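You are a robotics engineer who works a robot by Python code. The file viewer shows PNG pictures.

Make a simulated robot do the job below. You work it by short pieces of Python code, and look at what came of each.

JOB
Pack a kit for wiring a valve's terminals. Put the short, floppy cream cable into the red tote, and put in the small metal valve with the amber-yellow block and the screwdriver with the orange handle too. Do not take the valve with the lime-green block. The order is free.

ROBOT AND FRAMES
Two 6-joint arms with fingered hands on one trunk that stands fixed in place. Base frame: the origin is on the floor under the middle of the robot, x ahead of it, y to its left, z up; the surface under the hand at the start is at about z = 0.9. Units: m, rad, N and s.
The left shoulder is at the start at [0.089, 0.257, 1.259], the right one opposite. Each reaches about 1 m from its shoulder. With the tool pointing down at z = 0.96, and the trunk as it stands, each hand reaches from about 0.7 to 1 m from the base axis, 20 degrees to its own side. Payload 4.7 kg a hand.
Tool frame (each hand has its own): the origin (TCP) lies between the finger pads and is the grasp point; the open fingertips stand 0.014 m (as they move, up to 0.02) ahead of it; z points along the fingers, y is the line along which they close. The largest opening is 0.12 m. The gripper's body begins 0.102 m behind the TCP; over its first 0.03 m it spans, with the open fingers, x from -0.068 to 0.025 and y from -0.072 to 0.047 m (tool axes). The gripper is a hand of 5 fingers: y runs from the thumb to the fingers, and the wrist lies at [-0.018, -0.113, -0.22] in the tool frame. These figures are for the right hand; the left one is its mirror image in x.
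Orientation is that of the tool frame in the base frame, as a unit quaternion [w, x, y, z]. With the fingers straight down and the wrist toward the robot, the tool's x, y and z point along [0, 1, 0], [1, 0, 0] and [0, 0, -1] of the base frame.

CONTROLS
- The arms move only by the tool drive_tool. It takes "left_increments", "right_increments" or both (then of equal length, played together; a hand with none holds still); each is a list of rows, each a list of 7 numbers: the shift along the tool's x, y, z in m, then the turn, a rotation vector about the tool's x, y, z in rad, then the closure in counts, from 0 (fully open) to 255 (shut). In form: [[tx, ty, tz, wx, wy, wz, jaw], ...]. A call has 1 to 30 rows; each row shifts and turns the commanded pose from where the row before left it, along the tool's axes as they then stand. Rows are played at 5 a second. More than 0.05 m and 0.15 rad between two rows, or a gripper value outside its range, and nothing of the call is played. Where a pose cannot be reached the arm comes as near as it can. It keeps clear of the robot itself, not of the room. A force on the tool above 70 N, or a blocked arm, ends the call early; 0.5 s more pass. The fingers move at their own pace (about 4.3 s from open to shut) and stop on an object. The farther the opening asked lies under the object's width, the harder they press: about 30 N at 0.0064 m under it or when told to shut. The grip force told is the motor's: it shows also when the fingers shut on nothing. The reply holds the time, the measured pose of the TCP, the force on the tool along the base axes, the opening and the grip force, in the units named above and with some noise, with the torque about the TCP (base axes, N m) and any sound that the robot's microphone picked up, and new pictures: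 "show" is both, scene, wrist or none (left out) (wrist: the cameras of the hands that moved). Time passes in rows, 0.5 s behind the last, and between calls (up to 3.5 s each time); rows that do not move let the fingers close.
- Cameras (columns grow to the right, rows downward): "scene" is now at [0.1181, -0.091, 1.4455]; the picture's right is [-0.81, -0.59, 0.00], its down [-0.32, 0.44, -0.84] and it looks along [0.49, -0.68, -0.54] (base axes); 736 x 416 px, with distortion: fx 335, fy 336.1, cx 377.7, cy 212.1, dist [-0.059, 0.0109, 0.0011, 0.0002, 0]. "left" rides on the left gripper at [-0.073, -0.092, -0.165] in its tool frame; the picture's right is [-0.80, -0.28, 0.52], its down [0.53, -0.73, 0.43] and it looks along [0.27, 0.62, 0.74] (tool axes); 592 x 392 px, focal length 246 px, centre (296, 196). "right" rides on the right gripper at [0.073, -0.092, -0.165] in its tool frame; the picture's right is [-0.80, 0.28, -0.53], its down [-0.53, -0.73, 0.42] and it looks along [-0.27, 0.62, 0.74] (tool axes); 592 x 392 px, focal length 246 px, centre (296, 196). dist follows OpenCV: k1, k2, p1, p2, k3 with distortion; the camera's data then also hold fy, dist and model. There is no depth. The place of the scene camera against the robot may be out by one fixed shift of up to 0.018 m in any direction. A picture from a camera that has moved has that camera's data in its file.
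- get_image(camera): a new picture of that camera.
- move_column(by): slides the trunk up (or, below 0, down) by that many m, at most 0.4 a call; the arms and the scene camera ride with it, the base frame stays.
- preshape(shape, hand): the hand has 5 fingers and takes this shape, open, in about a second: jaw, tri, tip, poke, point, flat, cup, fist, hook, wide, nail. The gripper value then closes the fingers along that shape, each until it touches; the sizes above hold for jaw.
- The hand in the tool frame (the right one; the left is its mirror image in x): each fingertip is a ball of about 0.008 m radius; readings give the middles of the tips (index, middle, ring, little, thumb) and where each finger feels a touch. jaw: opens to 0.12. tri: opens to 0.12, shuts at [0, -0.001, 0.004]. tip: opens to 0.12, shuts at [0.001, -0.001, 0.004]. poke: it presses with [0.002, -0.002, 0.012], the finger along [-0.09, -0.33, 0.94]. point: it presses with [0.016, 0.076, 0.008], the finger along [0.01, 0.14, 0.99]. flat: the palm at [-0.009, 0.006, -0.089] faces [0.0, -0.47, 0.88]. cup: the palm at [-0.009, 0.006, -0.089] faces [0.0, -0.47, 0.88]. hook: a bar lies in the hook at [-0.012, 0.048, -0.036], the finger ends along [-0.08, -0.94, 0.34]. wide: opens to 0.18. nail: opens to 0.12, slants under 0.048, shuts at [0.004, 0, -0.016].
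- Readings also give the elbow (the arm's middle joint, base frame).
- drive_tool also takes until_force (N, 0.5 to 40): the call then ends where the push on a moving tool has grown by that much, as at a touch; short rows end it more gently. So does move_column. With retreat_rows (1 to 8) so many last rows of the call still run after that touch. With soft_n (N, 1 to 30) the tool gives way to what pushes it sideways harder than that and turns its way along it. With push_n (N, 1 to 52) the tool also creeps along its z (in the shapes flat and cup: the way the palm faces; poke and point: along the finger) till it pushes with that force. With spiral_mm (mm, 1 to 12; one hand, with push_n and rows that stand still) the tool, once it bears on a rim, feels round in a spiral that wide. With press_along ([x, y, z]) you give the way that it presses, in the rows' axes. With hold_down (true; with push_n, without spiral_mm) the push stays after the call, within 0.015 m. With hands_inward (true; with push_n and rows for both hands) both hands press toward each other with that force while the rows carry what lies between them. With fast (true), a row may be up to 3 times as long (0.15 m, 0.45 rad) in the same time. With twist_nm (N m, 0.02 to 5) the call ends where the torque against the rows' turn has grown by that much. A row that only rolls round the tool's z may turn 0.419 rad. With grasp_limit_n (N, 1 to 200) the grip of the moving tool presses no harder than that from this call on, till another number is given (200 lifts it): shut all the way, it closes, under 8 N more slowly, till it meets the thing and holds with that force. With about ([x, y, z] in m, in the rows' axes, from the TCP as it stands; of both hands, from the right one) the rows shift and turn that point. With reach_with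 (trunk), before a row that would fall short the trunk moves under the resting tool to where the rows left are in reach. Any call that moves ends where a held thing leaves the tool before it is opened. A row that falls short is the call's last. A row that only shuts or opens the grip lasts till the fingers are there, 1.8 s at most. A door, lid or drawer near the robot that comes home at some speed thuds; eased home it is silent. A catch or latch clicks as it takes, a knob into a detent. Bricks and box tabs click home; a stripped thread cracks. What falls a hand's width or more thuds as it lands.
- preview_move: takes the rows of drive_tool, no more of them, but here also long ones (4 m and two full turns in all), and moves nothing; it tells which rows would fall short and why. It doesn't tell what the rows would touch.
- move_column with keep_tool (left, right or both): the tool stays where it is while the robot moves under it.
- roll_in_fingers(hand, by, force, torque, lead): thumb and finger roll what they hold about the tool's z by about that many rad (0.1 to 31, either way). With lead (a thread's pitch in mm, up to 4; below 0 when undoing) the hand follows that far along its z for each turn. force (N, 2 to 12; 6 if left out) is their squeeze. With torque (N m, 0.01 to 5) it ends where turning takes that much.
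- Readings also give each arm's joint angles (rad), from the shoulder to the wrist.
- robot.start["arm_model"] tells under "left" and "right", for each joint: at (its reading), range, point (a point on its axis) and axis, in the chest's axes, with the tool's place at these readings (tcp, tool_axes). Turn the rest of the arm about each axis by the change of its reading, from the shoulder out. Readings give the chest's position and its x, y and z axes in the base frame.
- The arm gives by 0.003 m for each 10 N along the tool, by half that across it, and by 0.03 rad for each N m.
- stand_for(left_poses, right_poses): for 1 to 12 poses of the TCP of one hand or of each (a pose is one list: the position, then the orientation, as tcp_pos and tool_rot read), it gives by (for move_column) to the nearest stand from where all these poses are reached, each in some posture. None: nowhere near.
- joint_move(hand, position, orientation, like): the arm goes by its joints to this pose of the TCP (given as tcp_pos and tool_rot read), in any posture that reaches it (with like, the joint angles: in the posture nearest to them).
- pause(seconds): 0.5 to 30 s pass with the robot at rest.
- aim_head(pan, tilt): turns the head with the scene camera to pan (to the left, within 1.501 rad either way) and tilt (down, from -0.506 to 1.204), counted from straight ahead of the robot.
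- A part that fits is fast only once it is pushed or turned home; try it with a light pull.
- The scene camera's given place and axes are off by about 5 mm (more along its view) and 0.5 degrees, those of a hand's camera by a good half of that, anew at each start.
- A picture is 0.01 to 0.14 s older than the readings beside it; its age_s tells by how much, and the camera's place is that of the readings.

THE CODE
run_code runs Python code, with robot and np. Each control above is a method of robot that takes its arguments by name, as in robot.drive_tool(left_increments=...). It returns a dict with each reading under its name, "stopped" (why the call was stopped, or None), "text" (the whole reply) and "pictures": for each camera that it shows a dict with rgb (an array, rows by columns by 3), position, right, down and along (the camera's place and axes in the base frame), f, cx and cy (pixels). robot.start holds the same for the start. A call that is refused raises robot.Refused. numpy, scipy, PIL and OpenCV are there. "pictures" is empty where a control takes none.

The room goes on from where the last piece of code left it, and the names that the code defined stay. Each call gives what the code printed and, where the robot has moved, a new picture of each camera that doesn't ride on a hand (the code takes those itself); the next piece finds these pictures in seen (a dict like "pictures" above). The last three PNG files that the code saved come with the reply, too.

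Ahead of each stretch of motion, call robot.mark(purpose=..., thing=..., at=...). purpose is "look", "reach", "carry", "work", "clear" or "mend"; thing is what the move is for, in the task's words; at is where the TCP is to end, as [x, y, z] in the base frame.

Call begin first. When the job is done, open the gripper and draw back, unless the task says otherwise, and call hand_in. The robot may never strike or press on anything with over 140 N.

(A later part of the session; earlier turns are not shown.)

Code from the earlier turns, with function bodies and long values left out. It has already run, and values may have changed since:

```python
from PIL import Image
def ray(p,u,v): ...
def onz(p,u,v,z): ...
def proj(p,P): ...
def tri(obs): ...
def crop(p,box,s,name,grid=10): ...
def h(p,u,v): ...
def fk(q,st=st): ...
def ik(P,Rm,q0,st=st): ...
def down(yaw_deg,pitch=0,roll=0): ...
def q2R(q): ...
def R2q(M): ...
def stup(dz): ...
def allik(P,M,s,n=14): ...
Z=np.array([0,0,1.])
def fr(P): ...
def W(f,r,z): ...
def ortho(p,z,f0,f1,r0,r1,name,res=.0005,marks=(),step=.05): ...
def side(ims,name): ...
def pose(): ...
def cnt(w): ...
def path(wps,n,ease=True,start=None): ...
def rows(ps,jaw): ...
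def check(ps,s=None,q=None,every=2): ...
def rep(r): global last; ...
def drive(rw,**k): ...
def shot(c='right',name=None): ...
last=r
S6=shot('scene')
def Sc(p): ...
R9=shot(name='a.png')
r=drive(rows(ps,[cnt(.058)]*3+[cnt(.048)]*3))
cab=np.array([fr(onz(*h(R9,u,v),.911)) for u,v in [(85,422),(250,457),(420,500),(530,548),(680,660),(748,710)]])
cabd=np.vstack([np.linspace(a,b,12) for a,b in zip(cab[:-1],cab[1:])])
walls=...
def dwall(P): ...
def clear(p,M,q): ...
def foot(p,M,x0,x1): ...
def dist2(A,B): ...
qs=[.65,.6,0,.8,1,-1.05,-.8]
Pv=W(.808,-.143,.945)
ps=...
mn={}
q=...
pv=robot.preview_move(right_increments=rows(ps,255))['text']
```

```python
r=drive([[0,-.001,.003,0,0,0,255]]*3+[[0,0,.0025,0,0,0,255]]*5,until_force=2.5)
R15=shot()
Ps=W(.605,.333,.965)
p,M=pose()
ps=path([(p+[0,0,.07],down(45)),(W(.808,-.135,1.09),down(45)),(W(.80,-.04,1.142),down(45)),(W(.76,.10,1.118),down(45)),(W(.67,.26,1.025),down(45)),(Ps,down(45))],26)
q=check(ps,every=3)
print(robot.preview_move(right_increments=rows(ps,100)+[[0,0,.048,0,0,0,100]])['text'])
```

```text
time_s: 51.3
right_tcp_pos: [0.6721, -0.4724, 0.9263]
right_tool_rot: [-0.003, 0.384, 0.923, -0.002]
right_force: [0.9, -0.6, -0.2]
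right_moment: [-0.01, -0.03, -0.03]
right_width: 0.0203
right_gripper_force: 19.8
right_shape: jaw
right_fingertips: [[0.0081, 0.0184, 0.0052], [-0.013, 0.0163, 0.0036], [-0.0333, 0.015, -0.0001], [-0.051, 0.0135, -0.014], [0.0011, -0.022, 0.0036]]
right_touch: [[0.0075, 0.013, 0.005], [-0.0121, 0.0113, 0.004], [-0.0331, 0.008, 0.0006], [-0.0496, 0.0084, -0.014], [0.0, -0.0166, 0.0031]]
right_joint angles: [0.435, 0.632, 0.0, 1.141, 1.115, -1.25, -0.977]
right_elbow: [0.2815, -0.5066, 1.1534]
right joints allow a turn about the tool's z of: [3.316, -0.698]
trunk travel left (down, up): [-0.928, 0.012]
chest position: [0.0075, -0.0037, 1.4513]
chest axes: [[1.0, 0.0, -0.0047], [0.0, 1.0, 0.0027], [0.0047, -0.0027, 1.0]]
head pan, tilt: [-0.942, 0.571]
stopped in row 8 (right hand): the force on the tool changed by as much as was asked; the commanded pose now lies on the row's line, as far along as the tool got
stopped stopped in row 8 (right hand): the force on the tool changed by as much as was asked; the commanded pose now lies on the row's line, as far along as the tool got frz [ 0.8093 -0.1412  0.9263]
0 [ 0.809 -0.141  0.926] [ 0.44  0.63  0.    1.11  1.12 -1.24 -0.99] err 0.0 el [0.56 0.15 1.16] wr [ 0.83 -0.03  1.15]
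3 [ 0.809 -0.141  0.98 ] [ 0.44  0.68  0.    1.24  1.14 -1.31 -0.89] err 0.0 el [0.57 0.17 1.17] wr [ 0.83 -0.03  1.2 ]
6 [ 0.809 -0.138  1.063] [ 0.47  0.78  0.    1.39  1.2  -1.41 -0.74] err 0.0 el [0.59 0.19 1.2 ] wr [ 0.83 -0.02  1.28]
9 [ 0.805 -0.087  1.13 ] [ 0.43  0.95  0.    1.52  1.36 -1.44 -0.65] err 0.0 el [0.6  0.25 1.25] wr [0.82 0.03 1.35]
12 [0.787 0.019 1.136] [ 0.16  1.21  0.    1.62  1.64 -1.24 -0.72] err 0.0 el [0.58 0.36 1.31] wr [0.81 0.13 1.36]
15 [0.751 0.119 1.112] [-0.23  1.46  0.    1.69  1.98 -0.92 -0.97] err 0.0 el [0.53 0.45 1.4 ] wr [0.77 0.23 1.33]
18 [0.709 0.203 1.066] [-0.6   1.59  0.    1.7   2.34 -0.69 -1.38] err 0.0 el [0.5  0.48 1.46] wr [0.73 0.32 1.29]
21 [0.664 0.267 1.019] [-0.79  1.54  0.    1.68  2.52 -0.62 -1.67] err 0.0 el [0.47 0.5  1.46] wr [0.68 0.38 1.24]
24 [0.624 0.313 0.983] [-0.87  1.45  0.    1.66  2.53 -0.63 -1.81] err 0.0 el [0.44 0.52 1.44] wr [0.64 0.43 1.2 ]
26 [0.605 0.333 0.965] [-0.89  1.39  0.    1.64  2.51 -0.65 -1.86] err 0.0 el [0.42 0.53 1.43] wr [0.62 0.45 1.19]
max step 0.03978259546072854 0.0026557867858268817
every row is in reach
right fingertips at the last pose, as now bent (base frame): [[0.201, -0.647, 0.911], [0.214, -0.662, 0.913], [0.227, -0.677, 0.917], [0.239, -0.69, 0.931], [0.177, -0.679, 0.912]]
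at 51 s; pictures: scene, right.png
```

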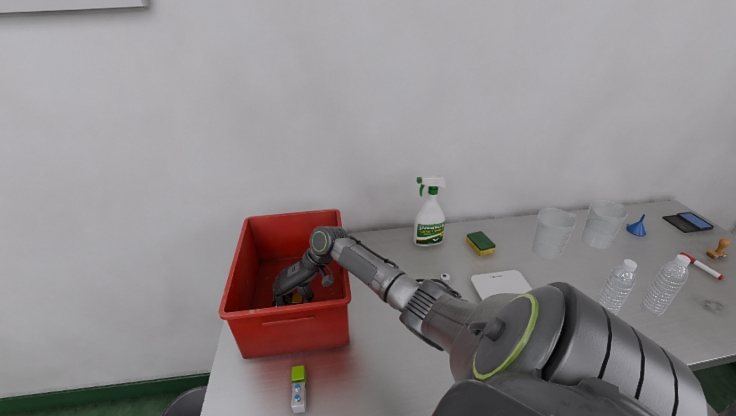

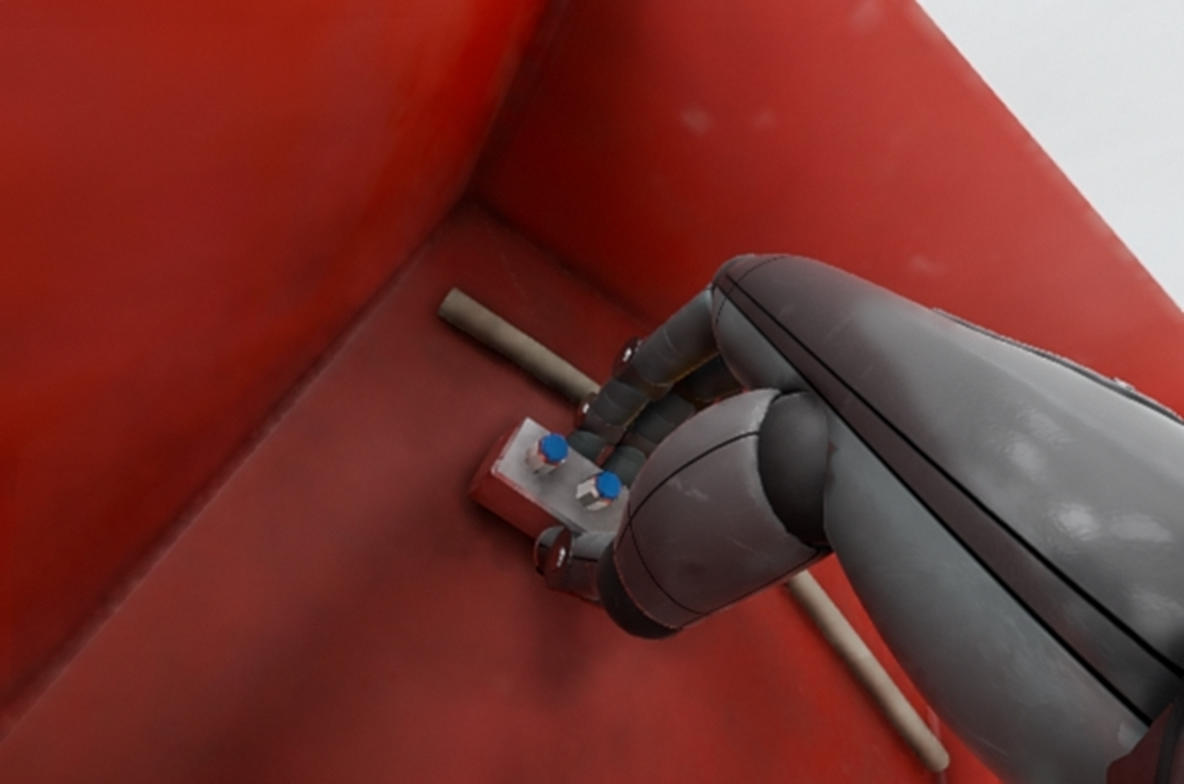

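```python
p,M=pose()
robot.mark(purpose='clear',thing='valve with the amber-yellow block',at=(p+[0,0,.07]).tolist())
ps=path([(p+[0,0,.07],down(45))],4)
r=drive([[0,0,0,0,0,0,cnt(.044)]]+rows(ps,cnt(.044)))
R16=shot(name='a.png')
if not r['stopped'] and abs(r['right_width']-.044)<.006:
    robot.mark(purpose='reach',thing='screwdriver with the orange handle',at=W(.603,.333,.917).tolist())
    ps=path([(W(.808,-.135,1.09),down(45)),(W(.80,-.04,1.142),down(45)),(W(.76,.10,1.118),down(45)),(W(.67,.26,1.025),down(44)),(W(.604,.331,.965),down(44))],23)
    drive(rows(ps,[cnt(.044)]*3+[cnt(.06)]*20))
    R17=shot()
    p,M=pose();mk=[p]+list(p+np.array(last['right_fingertips'])@M.T)
    ortho(R17,.917,.5,.70,.24,.42,'b.png',.0003,marks=mk,step=.02)
```

```text
time_s: 54.0
right_tcp_pos: [0.6717, -0.4716, 0.9973]
right_tool_rot: [0.003, 0.382, 0.924, -0.001]
right_force: [-0.4, -0.3, 0.6]
right_moment: [0.02, -0.03, -0.01]
right_width: 0.0431
right_gripper_force: 0.1
right_shape: jaw
right_fingertips: [[0.007, 0.0299, 0.0048], [-0.0127, 0.03, 0.0045], [-0.0327, 0.0309, -0.0003], [-0.0509, 0.0323, -0.0143], [0.0, -0.0312, 0.0042]]
right_joint angles: [0.438, 0.702, 0.0, 1.307, 1.141, -1.335, -0.834]
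right_elbow: [0.276, -0.5289, 1.1759]
right joints allow a turn about the tool's z of: [2.443, -1.222]
trunk travel left (down, up): [-0.928, 0.012]
chest position: [0.0073, -0.0036, 1.4513]
chest axes: [[1.0, 0.0, -0.0045], [0.0, 1.0, 0.0027], [0.0045, -0.0027, 1.0]]
head pan, tilt: [-0.942, 0.571]
stopped None frz [ 0.8084 -0.1415  0.9973]
time_s: 59.2
right_tcp_pos: [0.194, -0.6622, 0.9651]
right_tool_rot: [0.0, 0.392, 0.92, 0.0]
right_force: [-0.2, -0.7, -1.1]
right_moment: [0.0, -0.01, 0.02]
right_width: 0.0572
right_gripper_force: 0.0
right_shape: jaw
right_fingertips: [[0.0072, 0.0384, 0.0044], [-0.0129, 0.0387, 0.0038], [-0.0328, 0.0387, -0.0002], [-0.0514, 0.0411, -0.0142], [-0.0005, -0.0391, 0.0039]]
right_joint angles: [-0.902, 1.398, 0.0, 1.656, 2.522, -0.618, -1.855]
right_elbow: [-0.0768, -0.6714, 1.4339]
right joints allow a turn about the tool's z of: [0.524, -2.269]
trunk travel left (down, up): [-0.928, 0.012]
chest position: [0.0032, -0.0052, 1.4522]
chest axes: [[1.0, 0.0, -0.0023], [0.0, 1.0, 0.0036], [0.0023, -0.0036, 1.0]]
head pan, tilt: [-0.942, 0.571]
stopped None frz [0.6054 0.3311 0.9651]
at 59 s; pictures: scene, a.png, right.png, b.png
```

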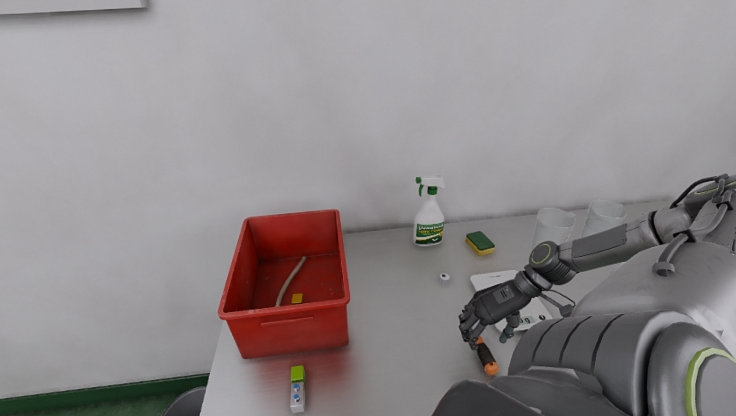

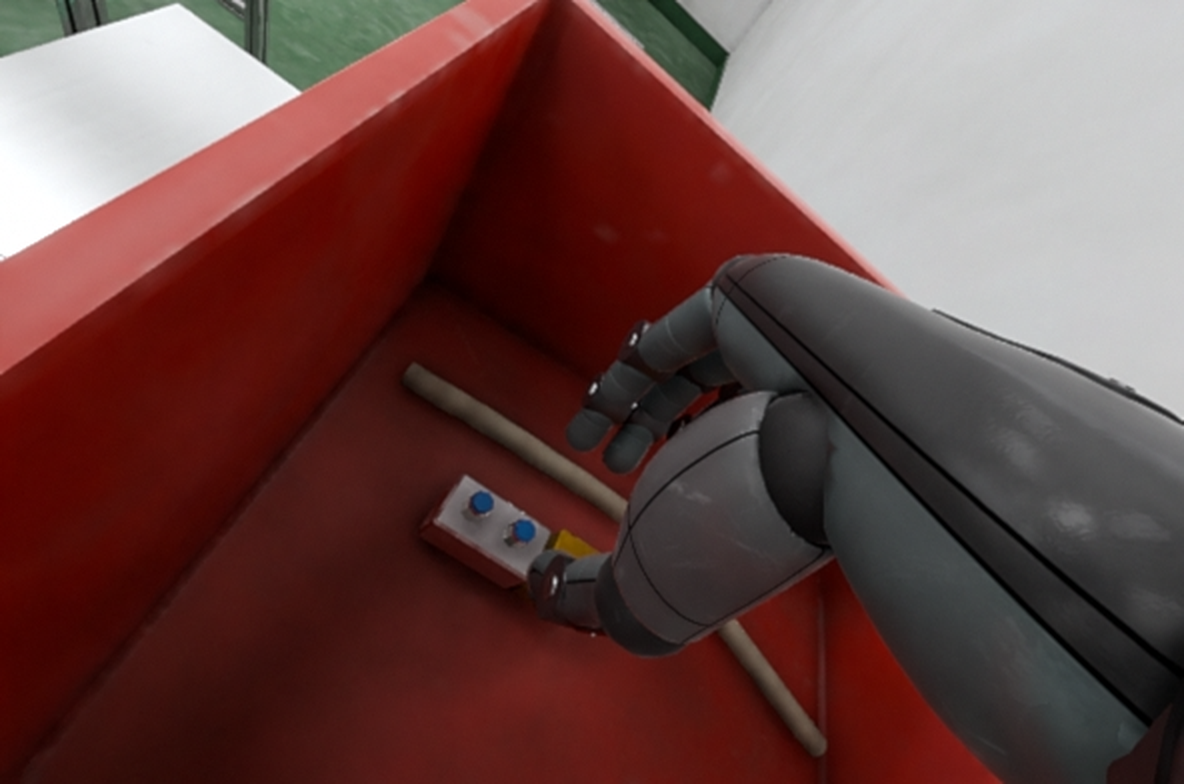

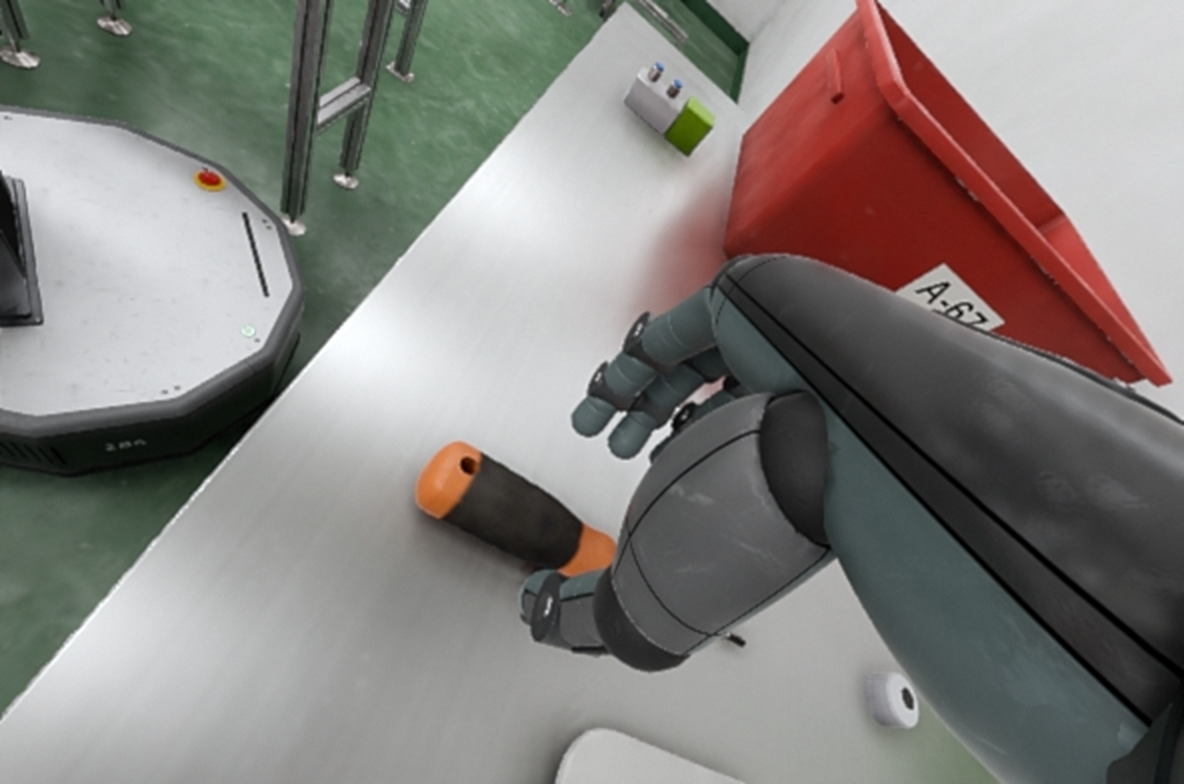

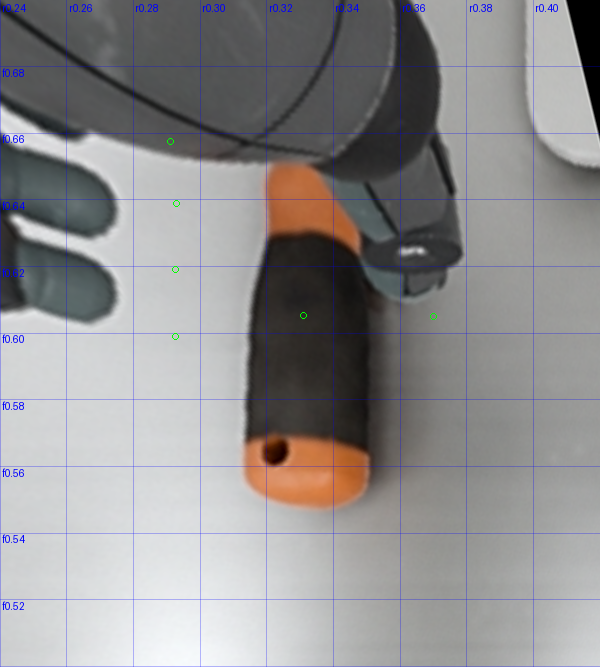

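```python
ps=path([(W(.599,.3335,.9195),down(44))],7)
r=drive(rows(ps,cnt(.06)))
if not r['stopped'] and np.linalg.norm(r['right_force'])<4:
    drive([[0,0,0,0,0,0,255]]*2,grasp_limit_n=20)
R18=shot()
```

```text
time_s: 61.0
right_tcp_pos: [0.1873, -0.6618, 0.9188]
right_tool_rot: [-0.001, 0.392, 0.92, 0.001]
right_force: [0.2, 0.1, 0.5]
right_moment: [-0.02, 0.01, 0.02]
right_width: 0.0572
right_gripper_force: 0.0
right_shape: jaw
right_fingertips: [[0.0072, 0.0384, 0.0044], [-0.0129, 0.0387, 0.0038], [-0.0328, 0.0387, -0.0002], [-0.0514, 0.0411, -0.0142], [-0.0005, -0.0391, 0.0039]]
right_joint angles: [-0.791, 1.241, 0.0, 1.578, 2.286, -0.703, -1.752]
right_elbow: [-0.1024, -0.6525, 1.3669]
right joints allow a turn about the tool's z of: [0.524, -2.094]
trunk travel left (down, up): [-0.928, 0.012]
chest position: [0.0033, -0.005, 1.4521]
chest axes: [[1.0, 0.0, -0.0024], [0.0, 1.0, 0.0035], [0.0024, -0.0035, 1.0]]
head pan, tilt: [-0.942, 0.571]
stopped None frz [0.6004 0.3355 0.9188]
time_s: 63.0
right_tcp_pos: [0.1877, -0.6617, 0.9189]
right_tool_rot: [0.001, 0.391, 0.92, 0.002]
right_force: [-0.2, 1.1, 0.5]
right_mean force: [0.19, 0.16, 0.1]
right_moment: [-0.01, -0.03, 0.07]
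right_width: 0.026
right_gripper_force: 20.2
right_shape: jaw
right_fingertips: [[0.0065, 0.0222, 0.005], [-0.0128, 0.0231, 0.0056], [-0.0326, 0.022, 0.0006], [-0.0517, 0.0199, -0.0138], [0.0018, -0.022, 0.0036]]
right_touch: [[0.0067, 0.0152, 0.0045], [-0.0127, 0.0167, 0.0036], [-0.0337, 0.0151, 0.0031], -, [0.002, -0.0155, 0.0038]]
right_joint angles: [-0.791, 1.241, 0.0, 1.578, 2.288, -0.702, -1.752]
right_elbow: [-0.1024, -0.6525, 1.3669]
right joints allow a turn about the tool's z of: [0.524, -2.094]
trunk travel left (down, up): [-0.928, 0.012]
chest position: [0.0035, -0.0049, 1.4521]
chest axes: [[1.0, 0.0001, -0.0026], [0.0, 1.0, 0.0033], [0.0026, -0.0033, 1.0]]
head pan, tilt: [-0.942, 0.571]
stopped None frz [0.6006 0.3352 0.9189]
at 63 s; pictures: scene, right.png
```

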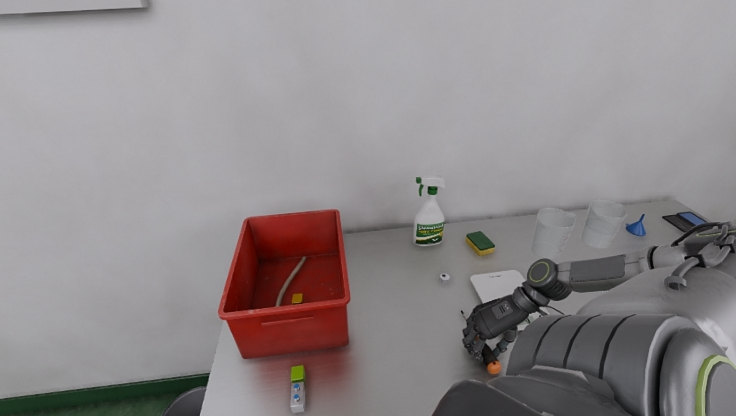

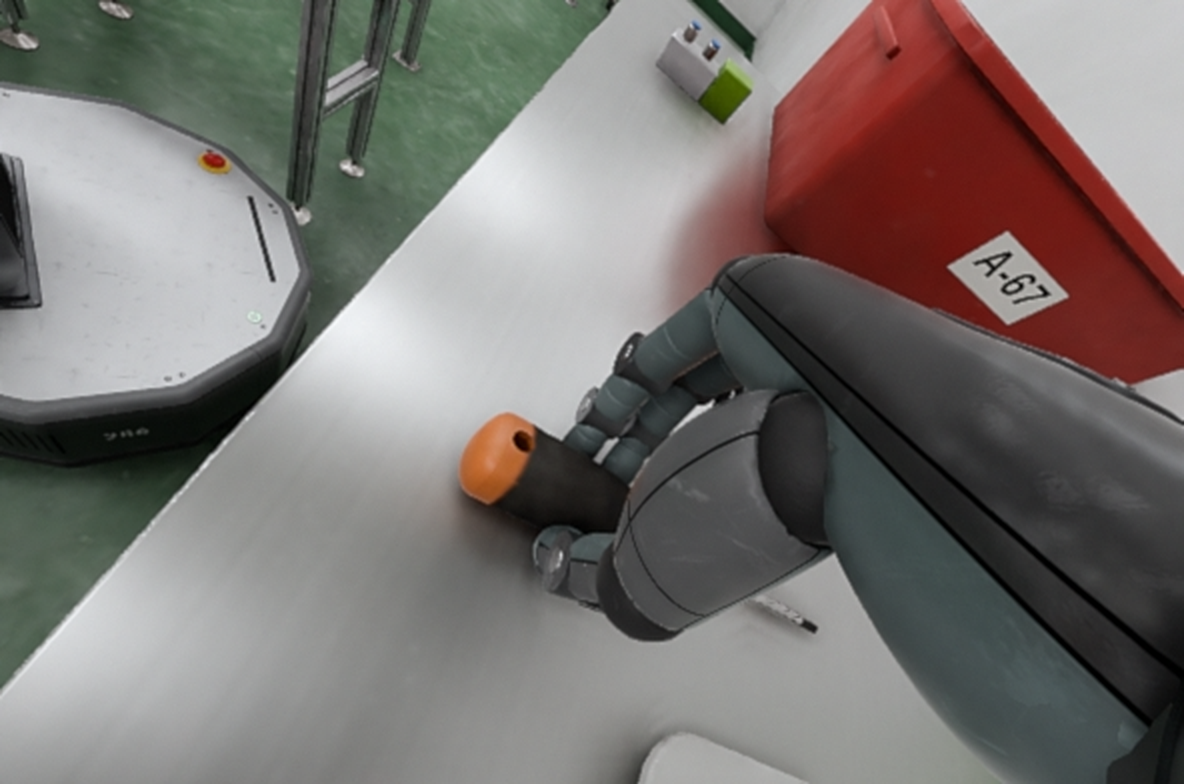

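```python
S18=seen['scene'];crop(S18,(440,290,520,385),9,'a.png')
p,M=pose();o,d=ray(*h(R18,817,630))
for t in np.arange(.29,.34,.01):
    Y=o+d*t;print(round(t,2),fr(Y),M.T@(Y-p),round(np.linalg.norm(Y-p),3),proj(Sc(S18),Y))
print('tip before',fr(onz(*h(R17,745,644),.912)))
for f,r_,yw,pt in [(.885,-.085,33,15),(.885,-.09,30,12),(.88,-.08,35,17)]:
    p,M=W(f,r_,.924),down(yw,pt);q,e=ik(p,M,qs,last)
    print(f,r_,yw,pt,q.round(2),round(e,3),{k:round(float(v),3) for k,v in clear(p,M,q).items()})
```

```text
0.29 [0.74   0.3352 0.9159] [-0.1394  0.0025  0.003 ] 0.139 [[464.1644 312.4413]]
0.3 [0.7475 0.332  0.9101] [-0.1468  0.0058  0.0089] 0.147 [[461.8913 311.9325]]
0.31 [0.755  0.3289 0.9042] [-0.1542  0.0091  0.0148] 0.155 [[459.6589 311.4323]]
0.32 [0.7624 0.3257 0.8984] [-0.1616  0.0123  0.0206] 0.163 [[457.4661 310.9407]]
0.33 [0.7699 0.3226 0.8925] [-0.169   0.0156  0.0265] 0.172 [[455.3119 310.4574]]
0.34 [0.7774 0.3194 0.8867] [-0.1764  0.0188  0.0324] 0.18 [[453.1953 309.9821]]
tip before [0.749  0.3351 0.912 ]
0.885 -0.085 33 15 [ 0.64  0.66  0.    0.76  0.88 -1.27 -0.92] 0.0 {'fore': 0.047, 'elb': 0.071, 'wr': 0.039, 'hand': 0.017, 'cam': 0.034, 'fing': 0.034}
0.885 -0.09 30 12 [ 0.6   0.66  0.    0.81  0.92 -1.23 -0.86] 0.0 {'fore': 0.043, 'elb': 0.074, 'wr': 0.034, 'hand': 0.012, 'cam': 0.033, 'fing': 0.037}
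0.88 -0.08 35 17 [ 0.64  0.66  0.    0.77  0.86 -1.31 -0.94] 0.0 {'fore': 0.049, 'elb': 0.07, 'wr': 0.041, 'hand': 0.019, 'cam': 0.034, 'fing': 0.03}
at 63 s; pictures: a.png
```

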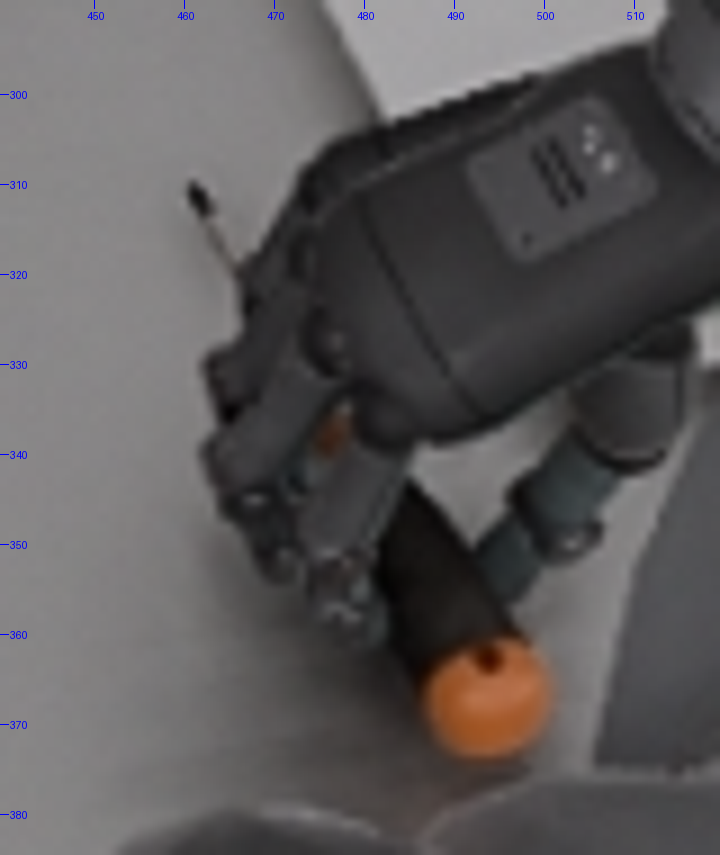

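```python
Md=down(37,17);Pd=W(.885,-.085,.947)
ps=path([(W(.612,.33,.965),down(44)),(W(.675,.255,1.04),down(43,2)),(W(.765,.12,1.128),down(41,8)),(W(.84,-.01,1.148),down(38,14)),(W(.879,-.083,1.10),Md),(W(.885,-.086,1.03),Md),(Pd,Md)],30)
q=check(ps,every=3)
q=np.array(last['right_joint angles']);mn={}
for p,M in ps:
    q,e=ik(p,M,q,last);c=clear(p,M,q);c['sd']=dwall(p+np.linspace([.055,0,0],[-.152,.007,.01],20)@M.T)-.017
    for k,v in c.items(): mn[k]=round(min(mn.get(k,9),float(v)),3)
print(mn)
pv=robot.preview_move(right_increments=rows(ps,255))['text'];print(pv)
if pv.startswith('every row') and min(mn.values())>.008:
    robot.mark(purpose='carry',thing='screwdriver with the orange handle',at=W(.885,-.085,.924).tolist())
    drive(rows(ps,255));R19=shot()
```

```text
0 [0.601 0.335 0.919] [-0.77  1.23  0.    1.55  2.27 -0.72 -1.75] err 0.0 el [0.39 0.53 1.36] wr [0.62 0.45 1.14]
3 [0.612 0.33  0.964] [-0.86  1.38  0.    1.63  2.46 -0.65 -1.81] err 0.0 el [0.42 0.53 1.42] wr [0.63 0.44 1.18]
6 [0.641 0.297 1.007] [-0.88  1.54  0.    1.69  2.6  -0.58 -1.78] err 0.0 el [0.46 0.51 1.47] wr [0.66 0.41 1.23]
9 [0.686 0.241 1.052] [-0.77  1.66  0.    1.73  2.5  -0.56 -1.51] err 0.0 el [0.5  0.48 1.5 ] wr [0.7  0.35 1.28]
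12 [0.73  0.176 1.102] [-0.47  1.63  0.    1.74  2.1  -0.74 -1.01] err 0.0 el [0.52 0.46 1.48] wr [0.74 0.27 1.33]
15 [0.776 0.102 1.133] [ 0.    1.37  0.    1.67  1.66 -1.19 -0.66] err 0.0 el [0.56 0.41 1.37] wr [0.79 0.18 1.37]
18 [0.824 0.018 1.147] [ 0.38  1.1   0.    1.51  1.34 -1.56 -0.57] err 0.0 el [0.61 0.3  1.29] wr [0.84 0.08 1.39]
21 [ 0.867 -0.062  1.127] [ 0.64  0.87  0.    1.24  1.04 -1.68 -0.66] err 0.0 el [0.63 0.17 1.27] wr [ 0.88 -0.01  1.37]
24 [ 0.883 -0.086  1.061] [ 0.67  0.77  0.    1.05  0.92 -1.58 -0.78] err 0.0 el [0.62 0.13 1.25] wr [ 0.9  -0.04  1.3 ]
27 [ 0.885 -0.086  0.993] [ 0.66  0.71  0.    0.91  0.88 -1.45 -0.87] err 0.0 el [0.61 0.12 1.23] wr [ 0.9  -0.04  1.24]
30 [ 0.885 -0.085  0.947] [ 0.66  0.67  0.    0.78  0.86 -1.35 -0.95] err 0.0 el [0.6  0.1  1.22] wr [ 0.9  -0.04  1.19]
max step 0.03458079045424424 0.026260181791174116
{'fore': 0.07, 'elb': 0.077, 'wr': 0.065, 'hand': 0.033, 'cam': 0.052, 'fing': 0.035, 'sd': 0.012}
every row is in reach
right fingertips at the last pose, as now bent (base frame): [[0.697, -0.544, 0.934], [0.71, -0.56, 0.933], [0.721, -0.576, 0.939], [0.735, -0.588, 0.952], [0.667, -0.574, 0.949]]
time_s: 69.5
right_tcp_pos: [0.6859, -0.5623, 0.943]
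right_tool_rot: [-0.066, 0.439, 0.886, -0.134]
right_force: [0.3, -0.8, -0.8]
right_moment: [0.02, 0.02, 0.05]
right_width: 0.026
right_gripper_force: 19.7
right_shape: jaw
right_fingertips: [[0.0065, 0.0214, 0.005], [-0.013, 0.022, 0.0045], [-0.0327, 0.0199, -0.0002], [-0.0517, 0.0199, -0.0138], [-0.0001, -0.0233, 0.0027]]
right_touch: [[0.0065, 0.0149, 0.0035], [-0.0119, 0.0161, 0.0041], [-0.0333, 0.0147, 0.0024], -, [-0.0001, -0.0153, 0.0048]]
right_joint angles: [0.628, 0.67, 0.0, 0.855, 0.86, -1.37, -0.92]
right_elbow: [0.3416, -0.5013, 1.2132]
right joints allow a turn about the tool's z of: [2.443, -0.175]
trunk travel left (down, up): [-0.928, 0.012]
chest position: [0.0071, -0.0043, 1.4505]
chest axes: [[1.0, 0.0, -0.005], [0.0, 1.0, 0.0028], [0.005, -0.0028, 1.0]]
head pan, tilt: [-0.942, 0.571]
stopped None frz [ 0.8826 -0.0874  0.943 ]
at 70 s; pictures: scene, right.png
```

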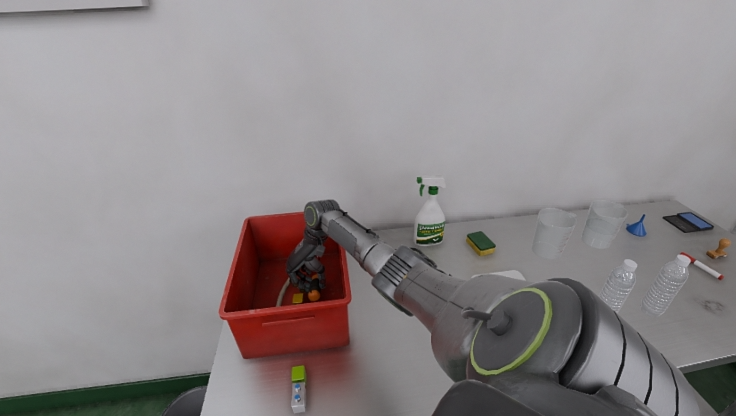

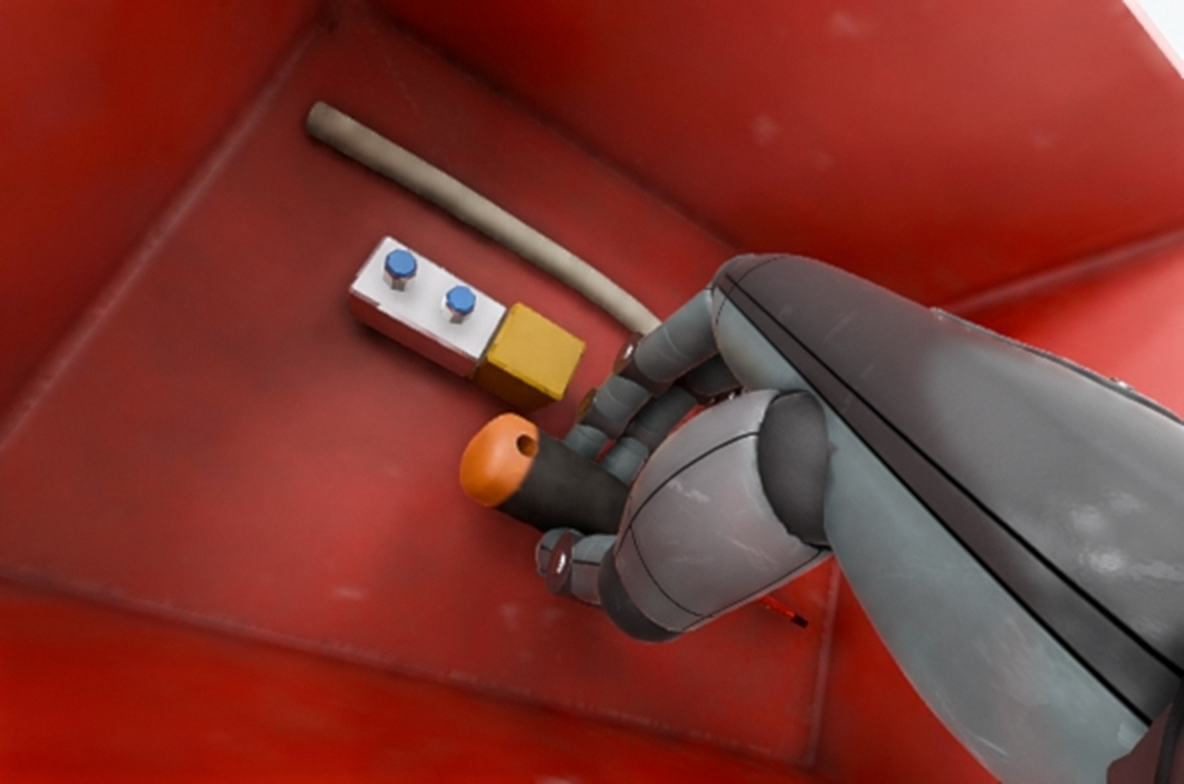

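```python
p,M=pose();d=M.T@np.array([0,0,-1.])
r=drive([[*map(float,d*.004),0,0,0,255]]*3+[[*map(float,d*.002),0,0,0,255]]*7,until_force=2.5)
R20=shot()
```

```text
time_s: 72.1
right_tcp_pos: [0.6866, -0.563, 0.9257]
right_tool_rot: [-0.063, 0.44, 0.886, -0.133]
right_force: [0.2, 0.7, 0.7]
right_moment: [0.02, 0.01, 0.0]
right_width: 0.0262
right_gripper_force: 19.8
right_shape: jaw
right_fingertips: [[0.0065, 0.0214, 0.005], [-0.0127, 0.022, 0.0032], [-0.0318, 0.0188, -0.0007], [-0.0517, 0.0199, -0.0138], [0.0, -0.0229, 0.0031]]
right_touch: [[0.0067, 0.0153, 0.0038], [-0.0137, 0.0164, 0.0035], [-0.0333, 0.0143, 0.0019], -, [0.001, -0.0169, 0.0052]]
right_joint angles: [0.632, 0.654, 0.0, 0.805, 0.855, -1.328, -0.953]
right_elbow: [0.3449, -0.4994, 1.2092]
right joints allow a turn about the tool's z of: [2.443, -0.175]
trunk travel left (down, up): [-0.928, 0.012]
chest position: [0.0071, -0.0043, 1.4505]
chest axes: [[1.0, 0.0, -0.005], [0.0, 1.0, 0.0028], [0.005, -0.0028, 1.0]]
head pan, tilt: [-0.942, 0.571]
stopped in row 10 (right hand): the force on the tool changed by as much as was asked; the commanded pose now lies on the row's line, as far along as the tool got
stopped stopped in row 10 (right hand): the force on the tool changed by as much as was asked; the commanded pose now lies on the row's line, as far along as the tool got frz [ 0.8836 -0.0874  0.9257]
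at 72 s; pictures: scene, right.png
```

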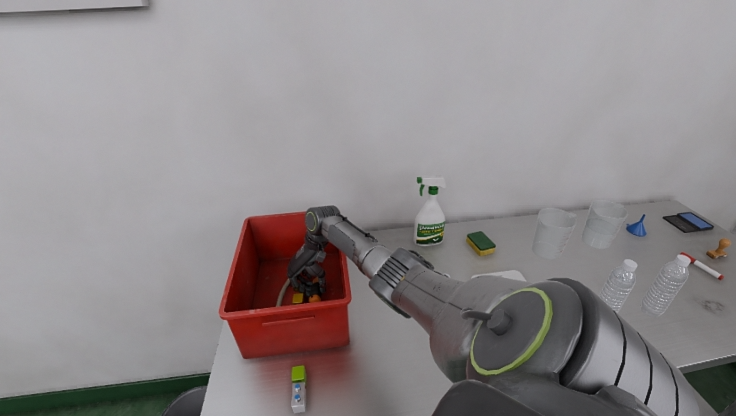

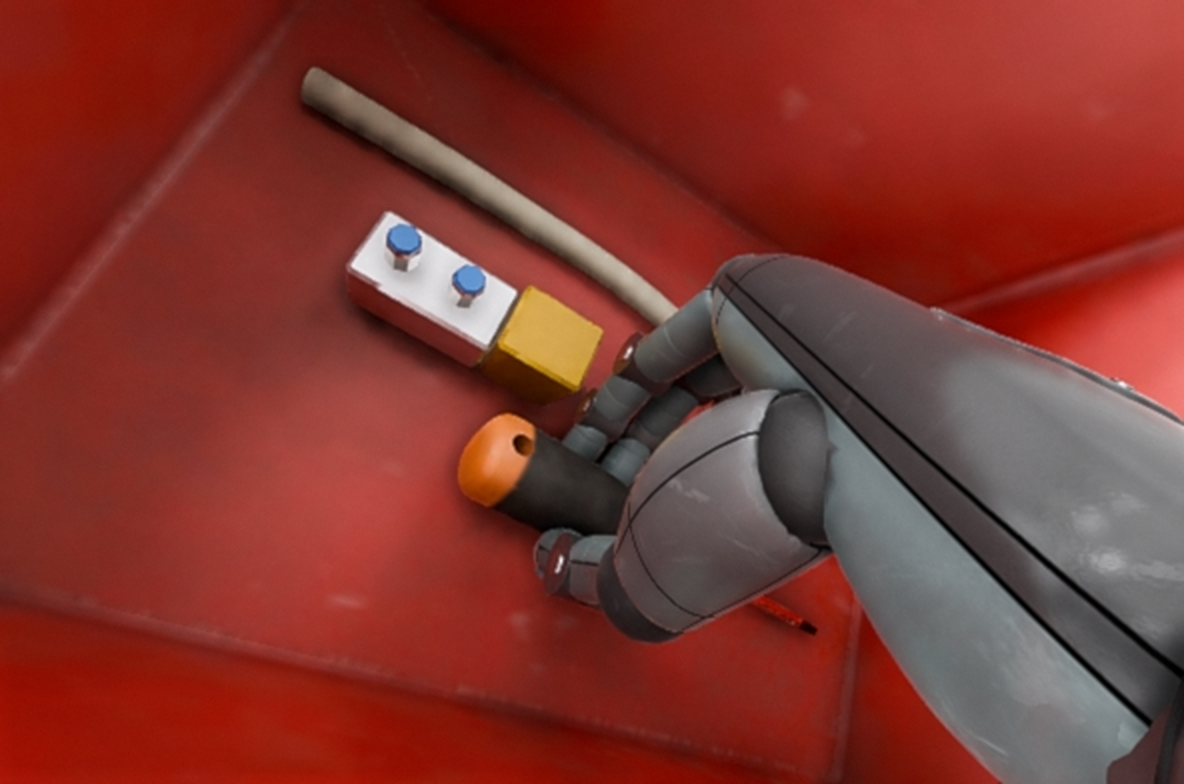

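```python
p,M=pose();up=M.T@Z
Pe=W(.82,.03,1.21)
robot.mark(purpose='clear',thing='screwdriver with the orange handle',at=Pe.tolist())
j=cnt(.047)
ps=path([(p-.05*M[:,2],M),(W(.88,-.098,1.07),M),(W(.86,-.06,1.17),down(37,12)),(Pe,down(37,5))],18,start=(p+.002*Z,M))
rw=[[*map(float,up*.0004),0,0,0,j]]*5+rows(ps,[j]*9+[0]*9)
pv=robot.preview_move(right_increments=rw)['text'];print(pv)
if pv.startswith('every row'):
    drive(rw)
    R21=shot();S21=shot('scene')
    a=np.hstack([S6['rgb'][160:,200:520],S21['rgb'][160:,200:520]]);Image.fromarray(a).resize((1600,640),Image.LANCZOS).save('a.png')
```

```text
every row is in reach
right fingertips at the last pose, as now bent (base frame): [[0.572, -0.582, 1.203], [0.585, -0.597, 1.204], [0.594, -0.614, 1.209], [0.607, -0.628, 1.222], [0.541, -0.613, 1.209]]
time_s: 78.3
right_tcp_pos: [0.5601, -0.6011, 1.2126]
right_tool_rot: [-0.023, 0.445, 0.894, -0.04]
right_force: [-0.6, -0.2, 0.5]
right_moment: [0.01, 0.0, 0.0]
right_width: 0.1184
right_gripper_force: 0.1
right_shape: jaw
right_fingertips: [[0.0068, 0.0682, 0.0046], [-0.0134, 0.0679, 0.0053], [-0.0327, 0.069, 0.0009], [-0.0503, 0.0666, -0.0215], [0.0003, -0.0689, 0.0026]]
right_joint angles: [0.302, 1.302, 0.0, 1.6, 1.595, -1.384, -0.511]
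right_elbow: [0.1749, -0.6705, 1.3582]
right joints allow a turn about the tool's z of: [1.571, -0.698]
trunk travel left (down, up): [-0.928, 0.012]
chest position: [0.0063, -0.0055, 1.4512]
chest axes: [[1.0, 0.0001, -0.0039], [-0.0001, 1.0, 0.0033], [0.0039, -0.0033, 1.0]]
head pan, tilt: [-0.942, 0.571]
stopped None frz [0.8211 0.029  1.2126]
at 78 s; pictures: scene, right.png, scene.png, a.png
```

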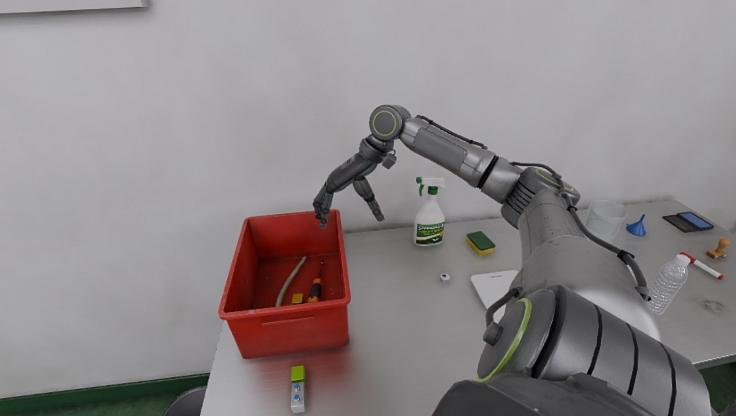

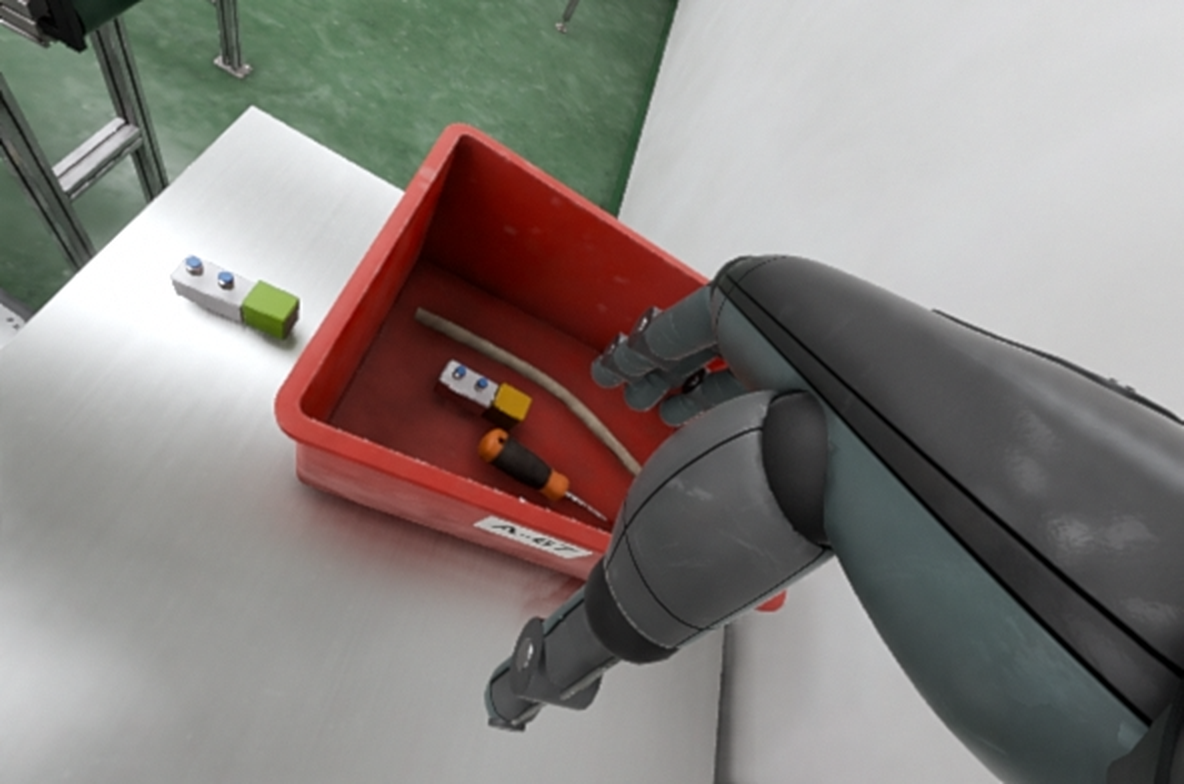

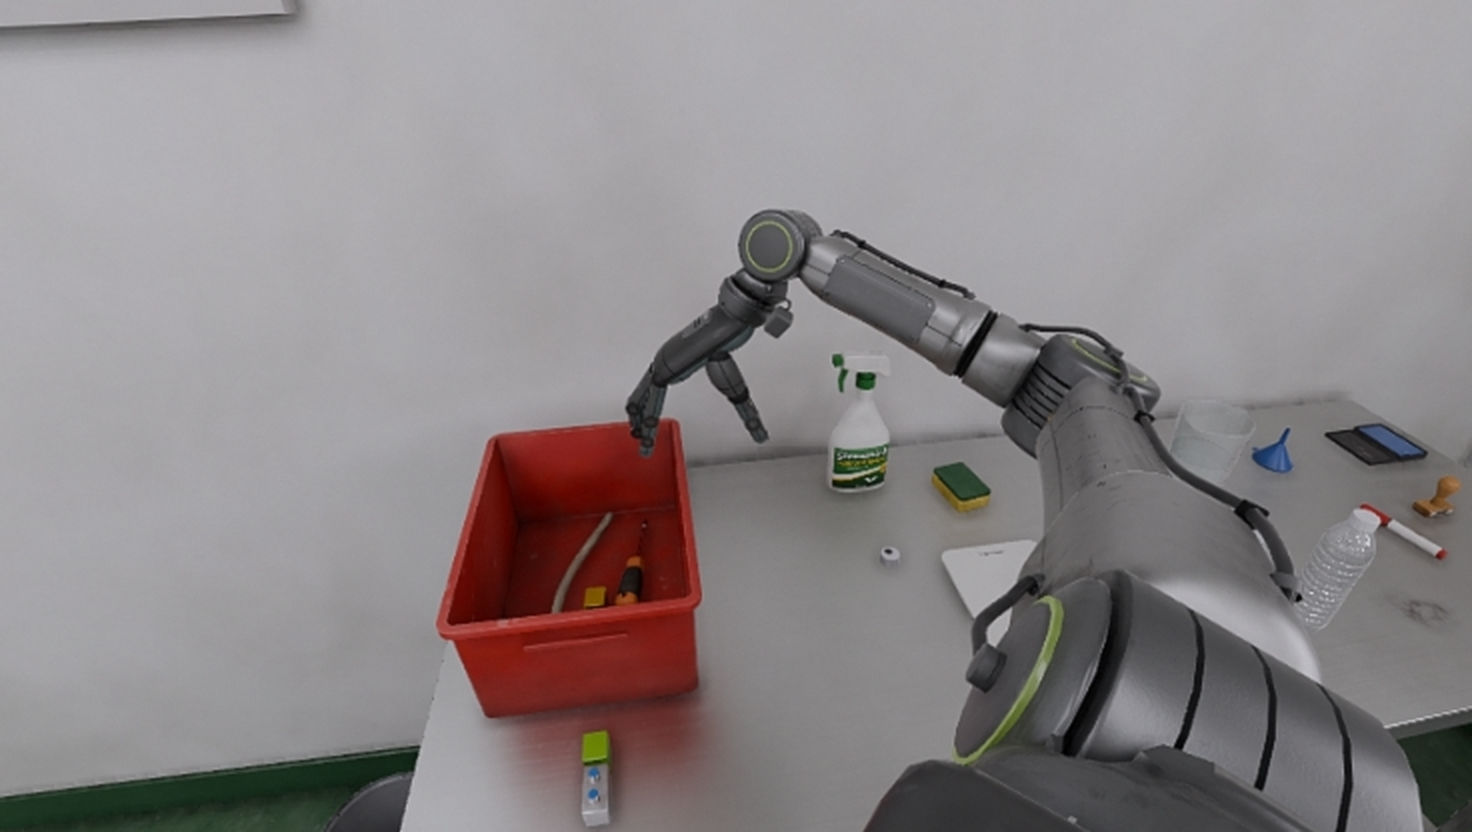

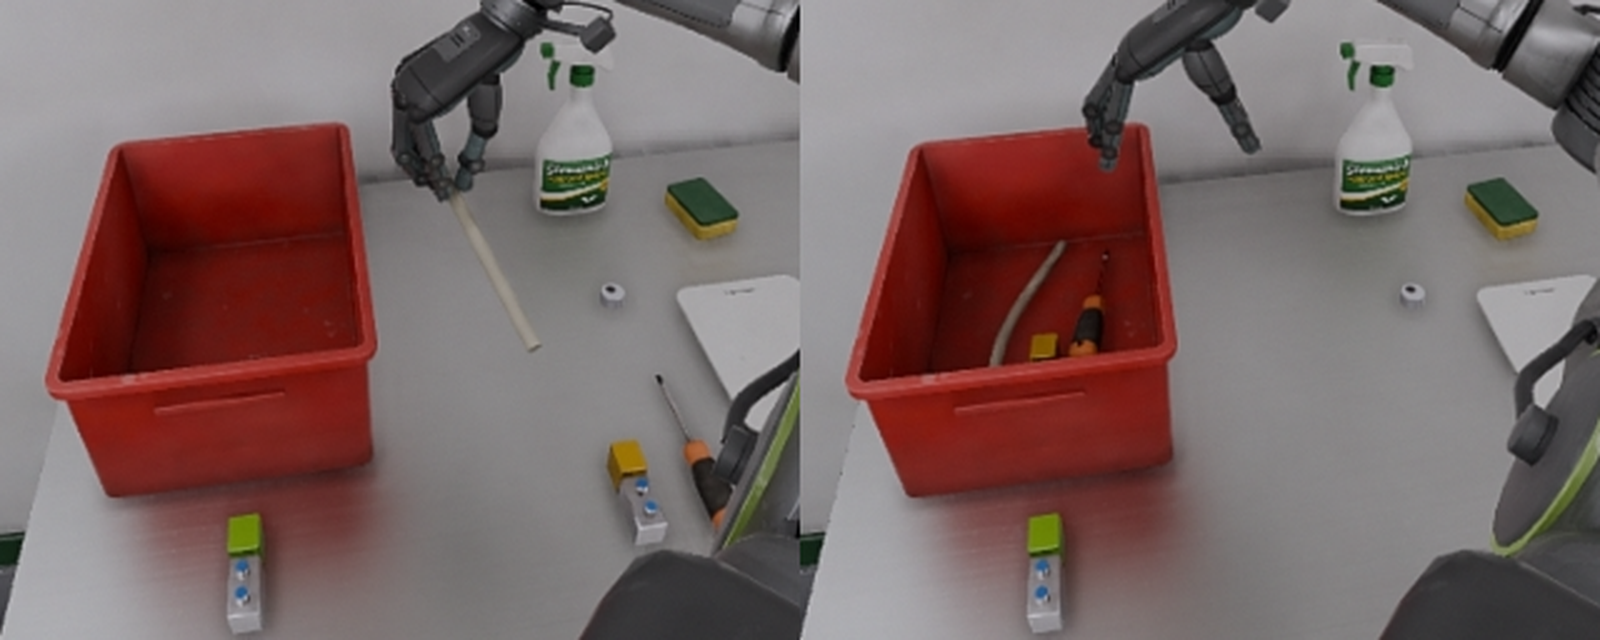

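Request:
hand_in()

```text
Handed in.
```

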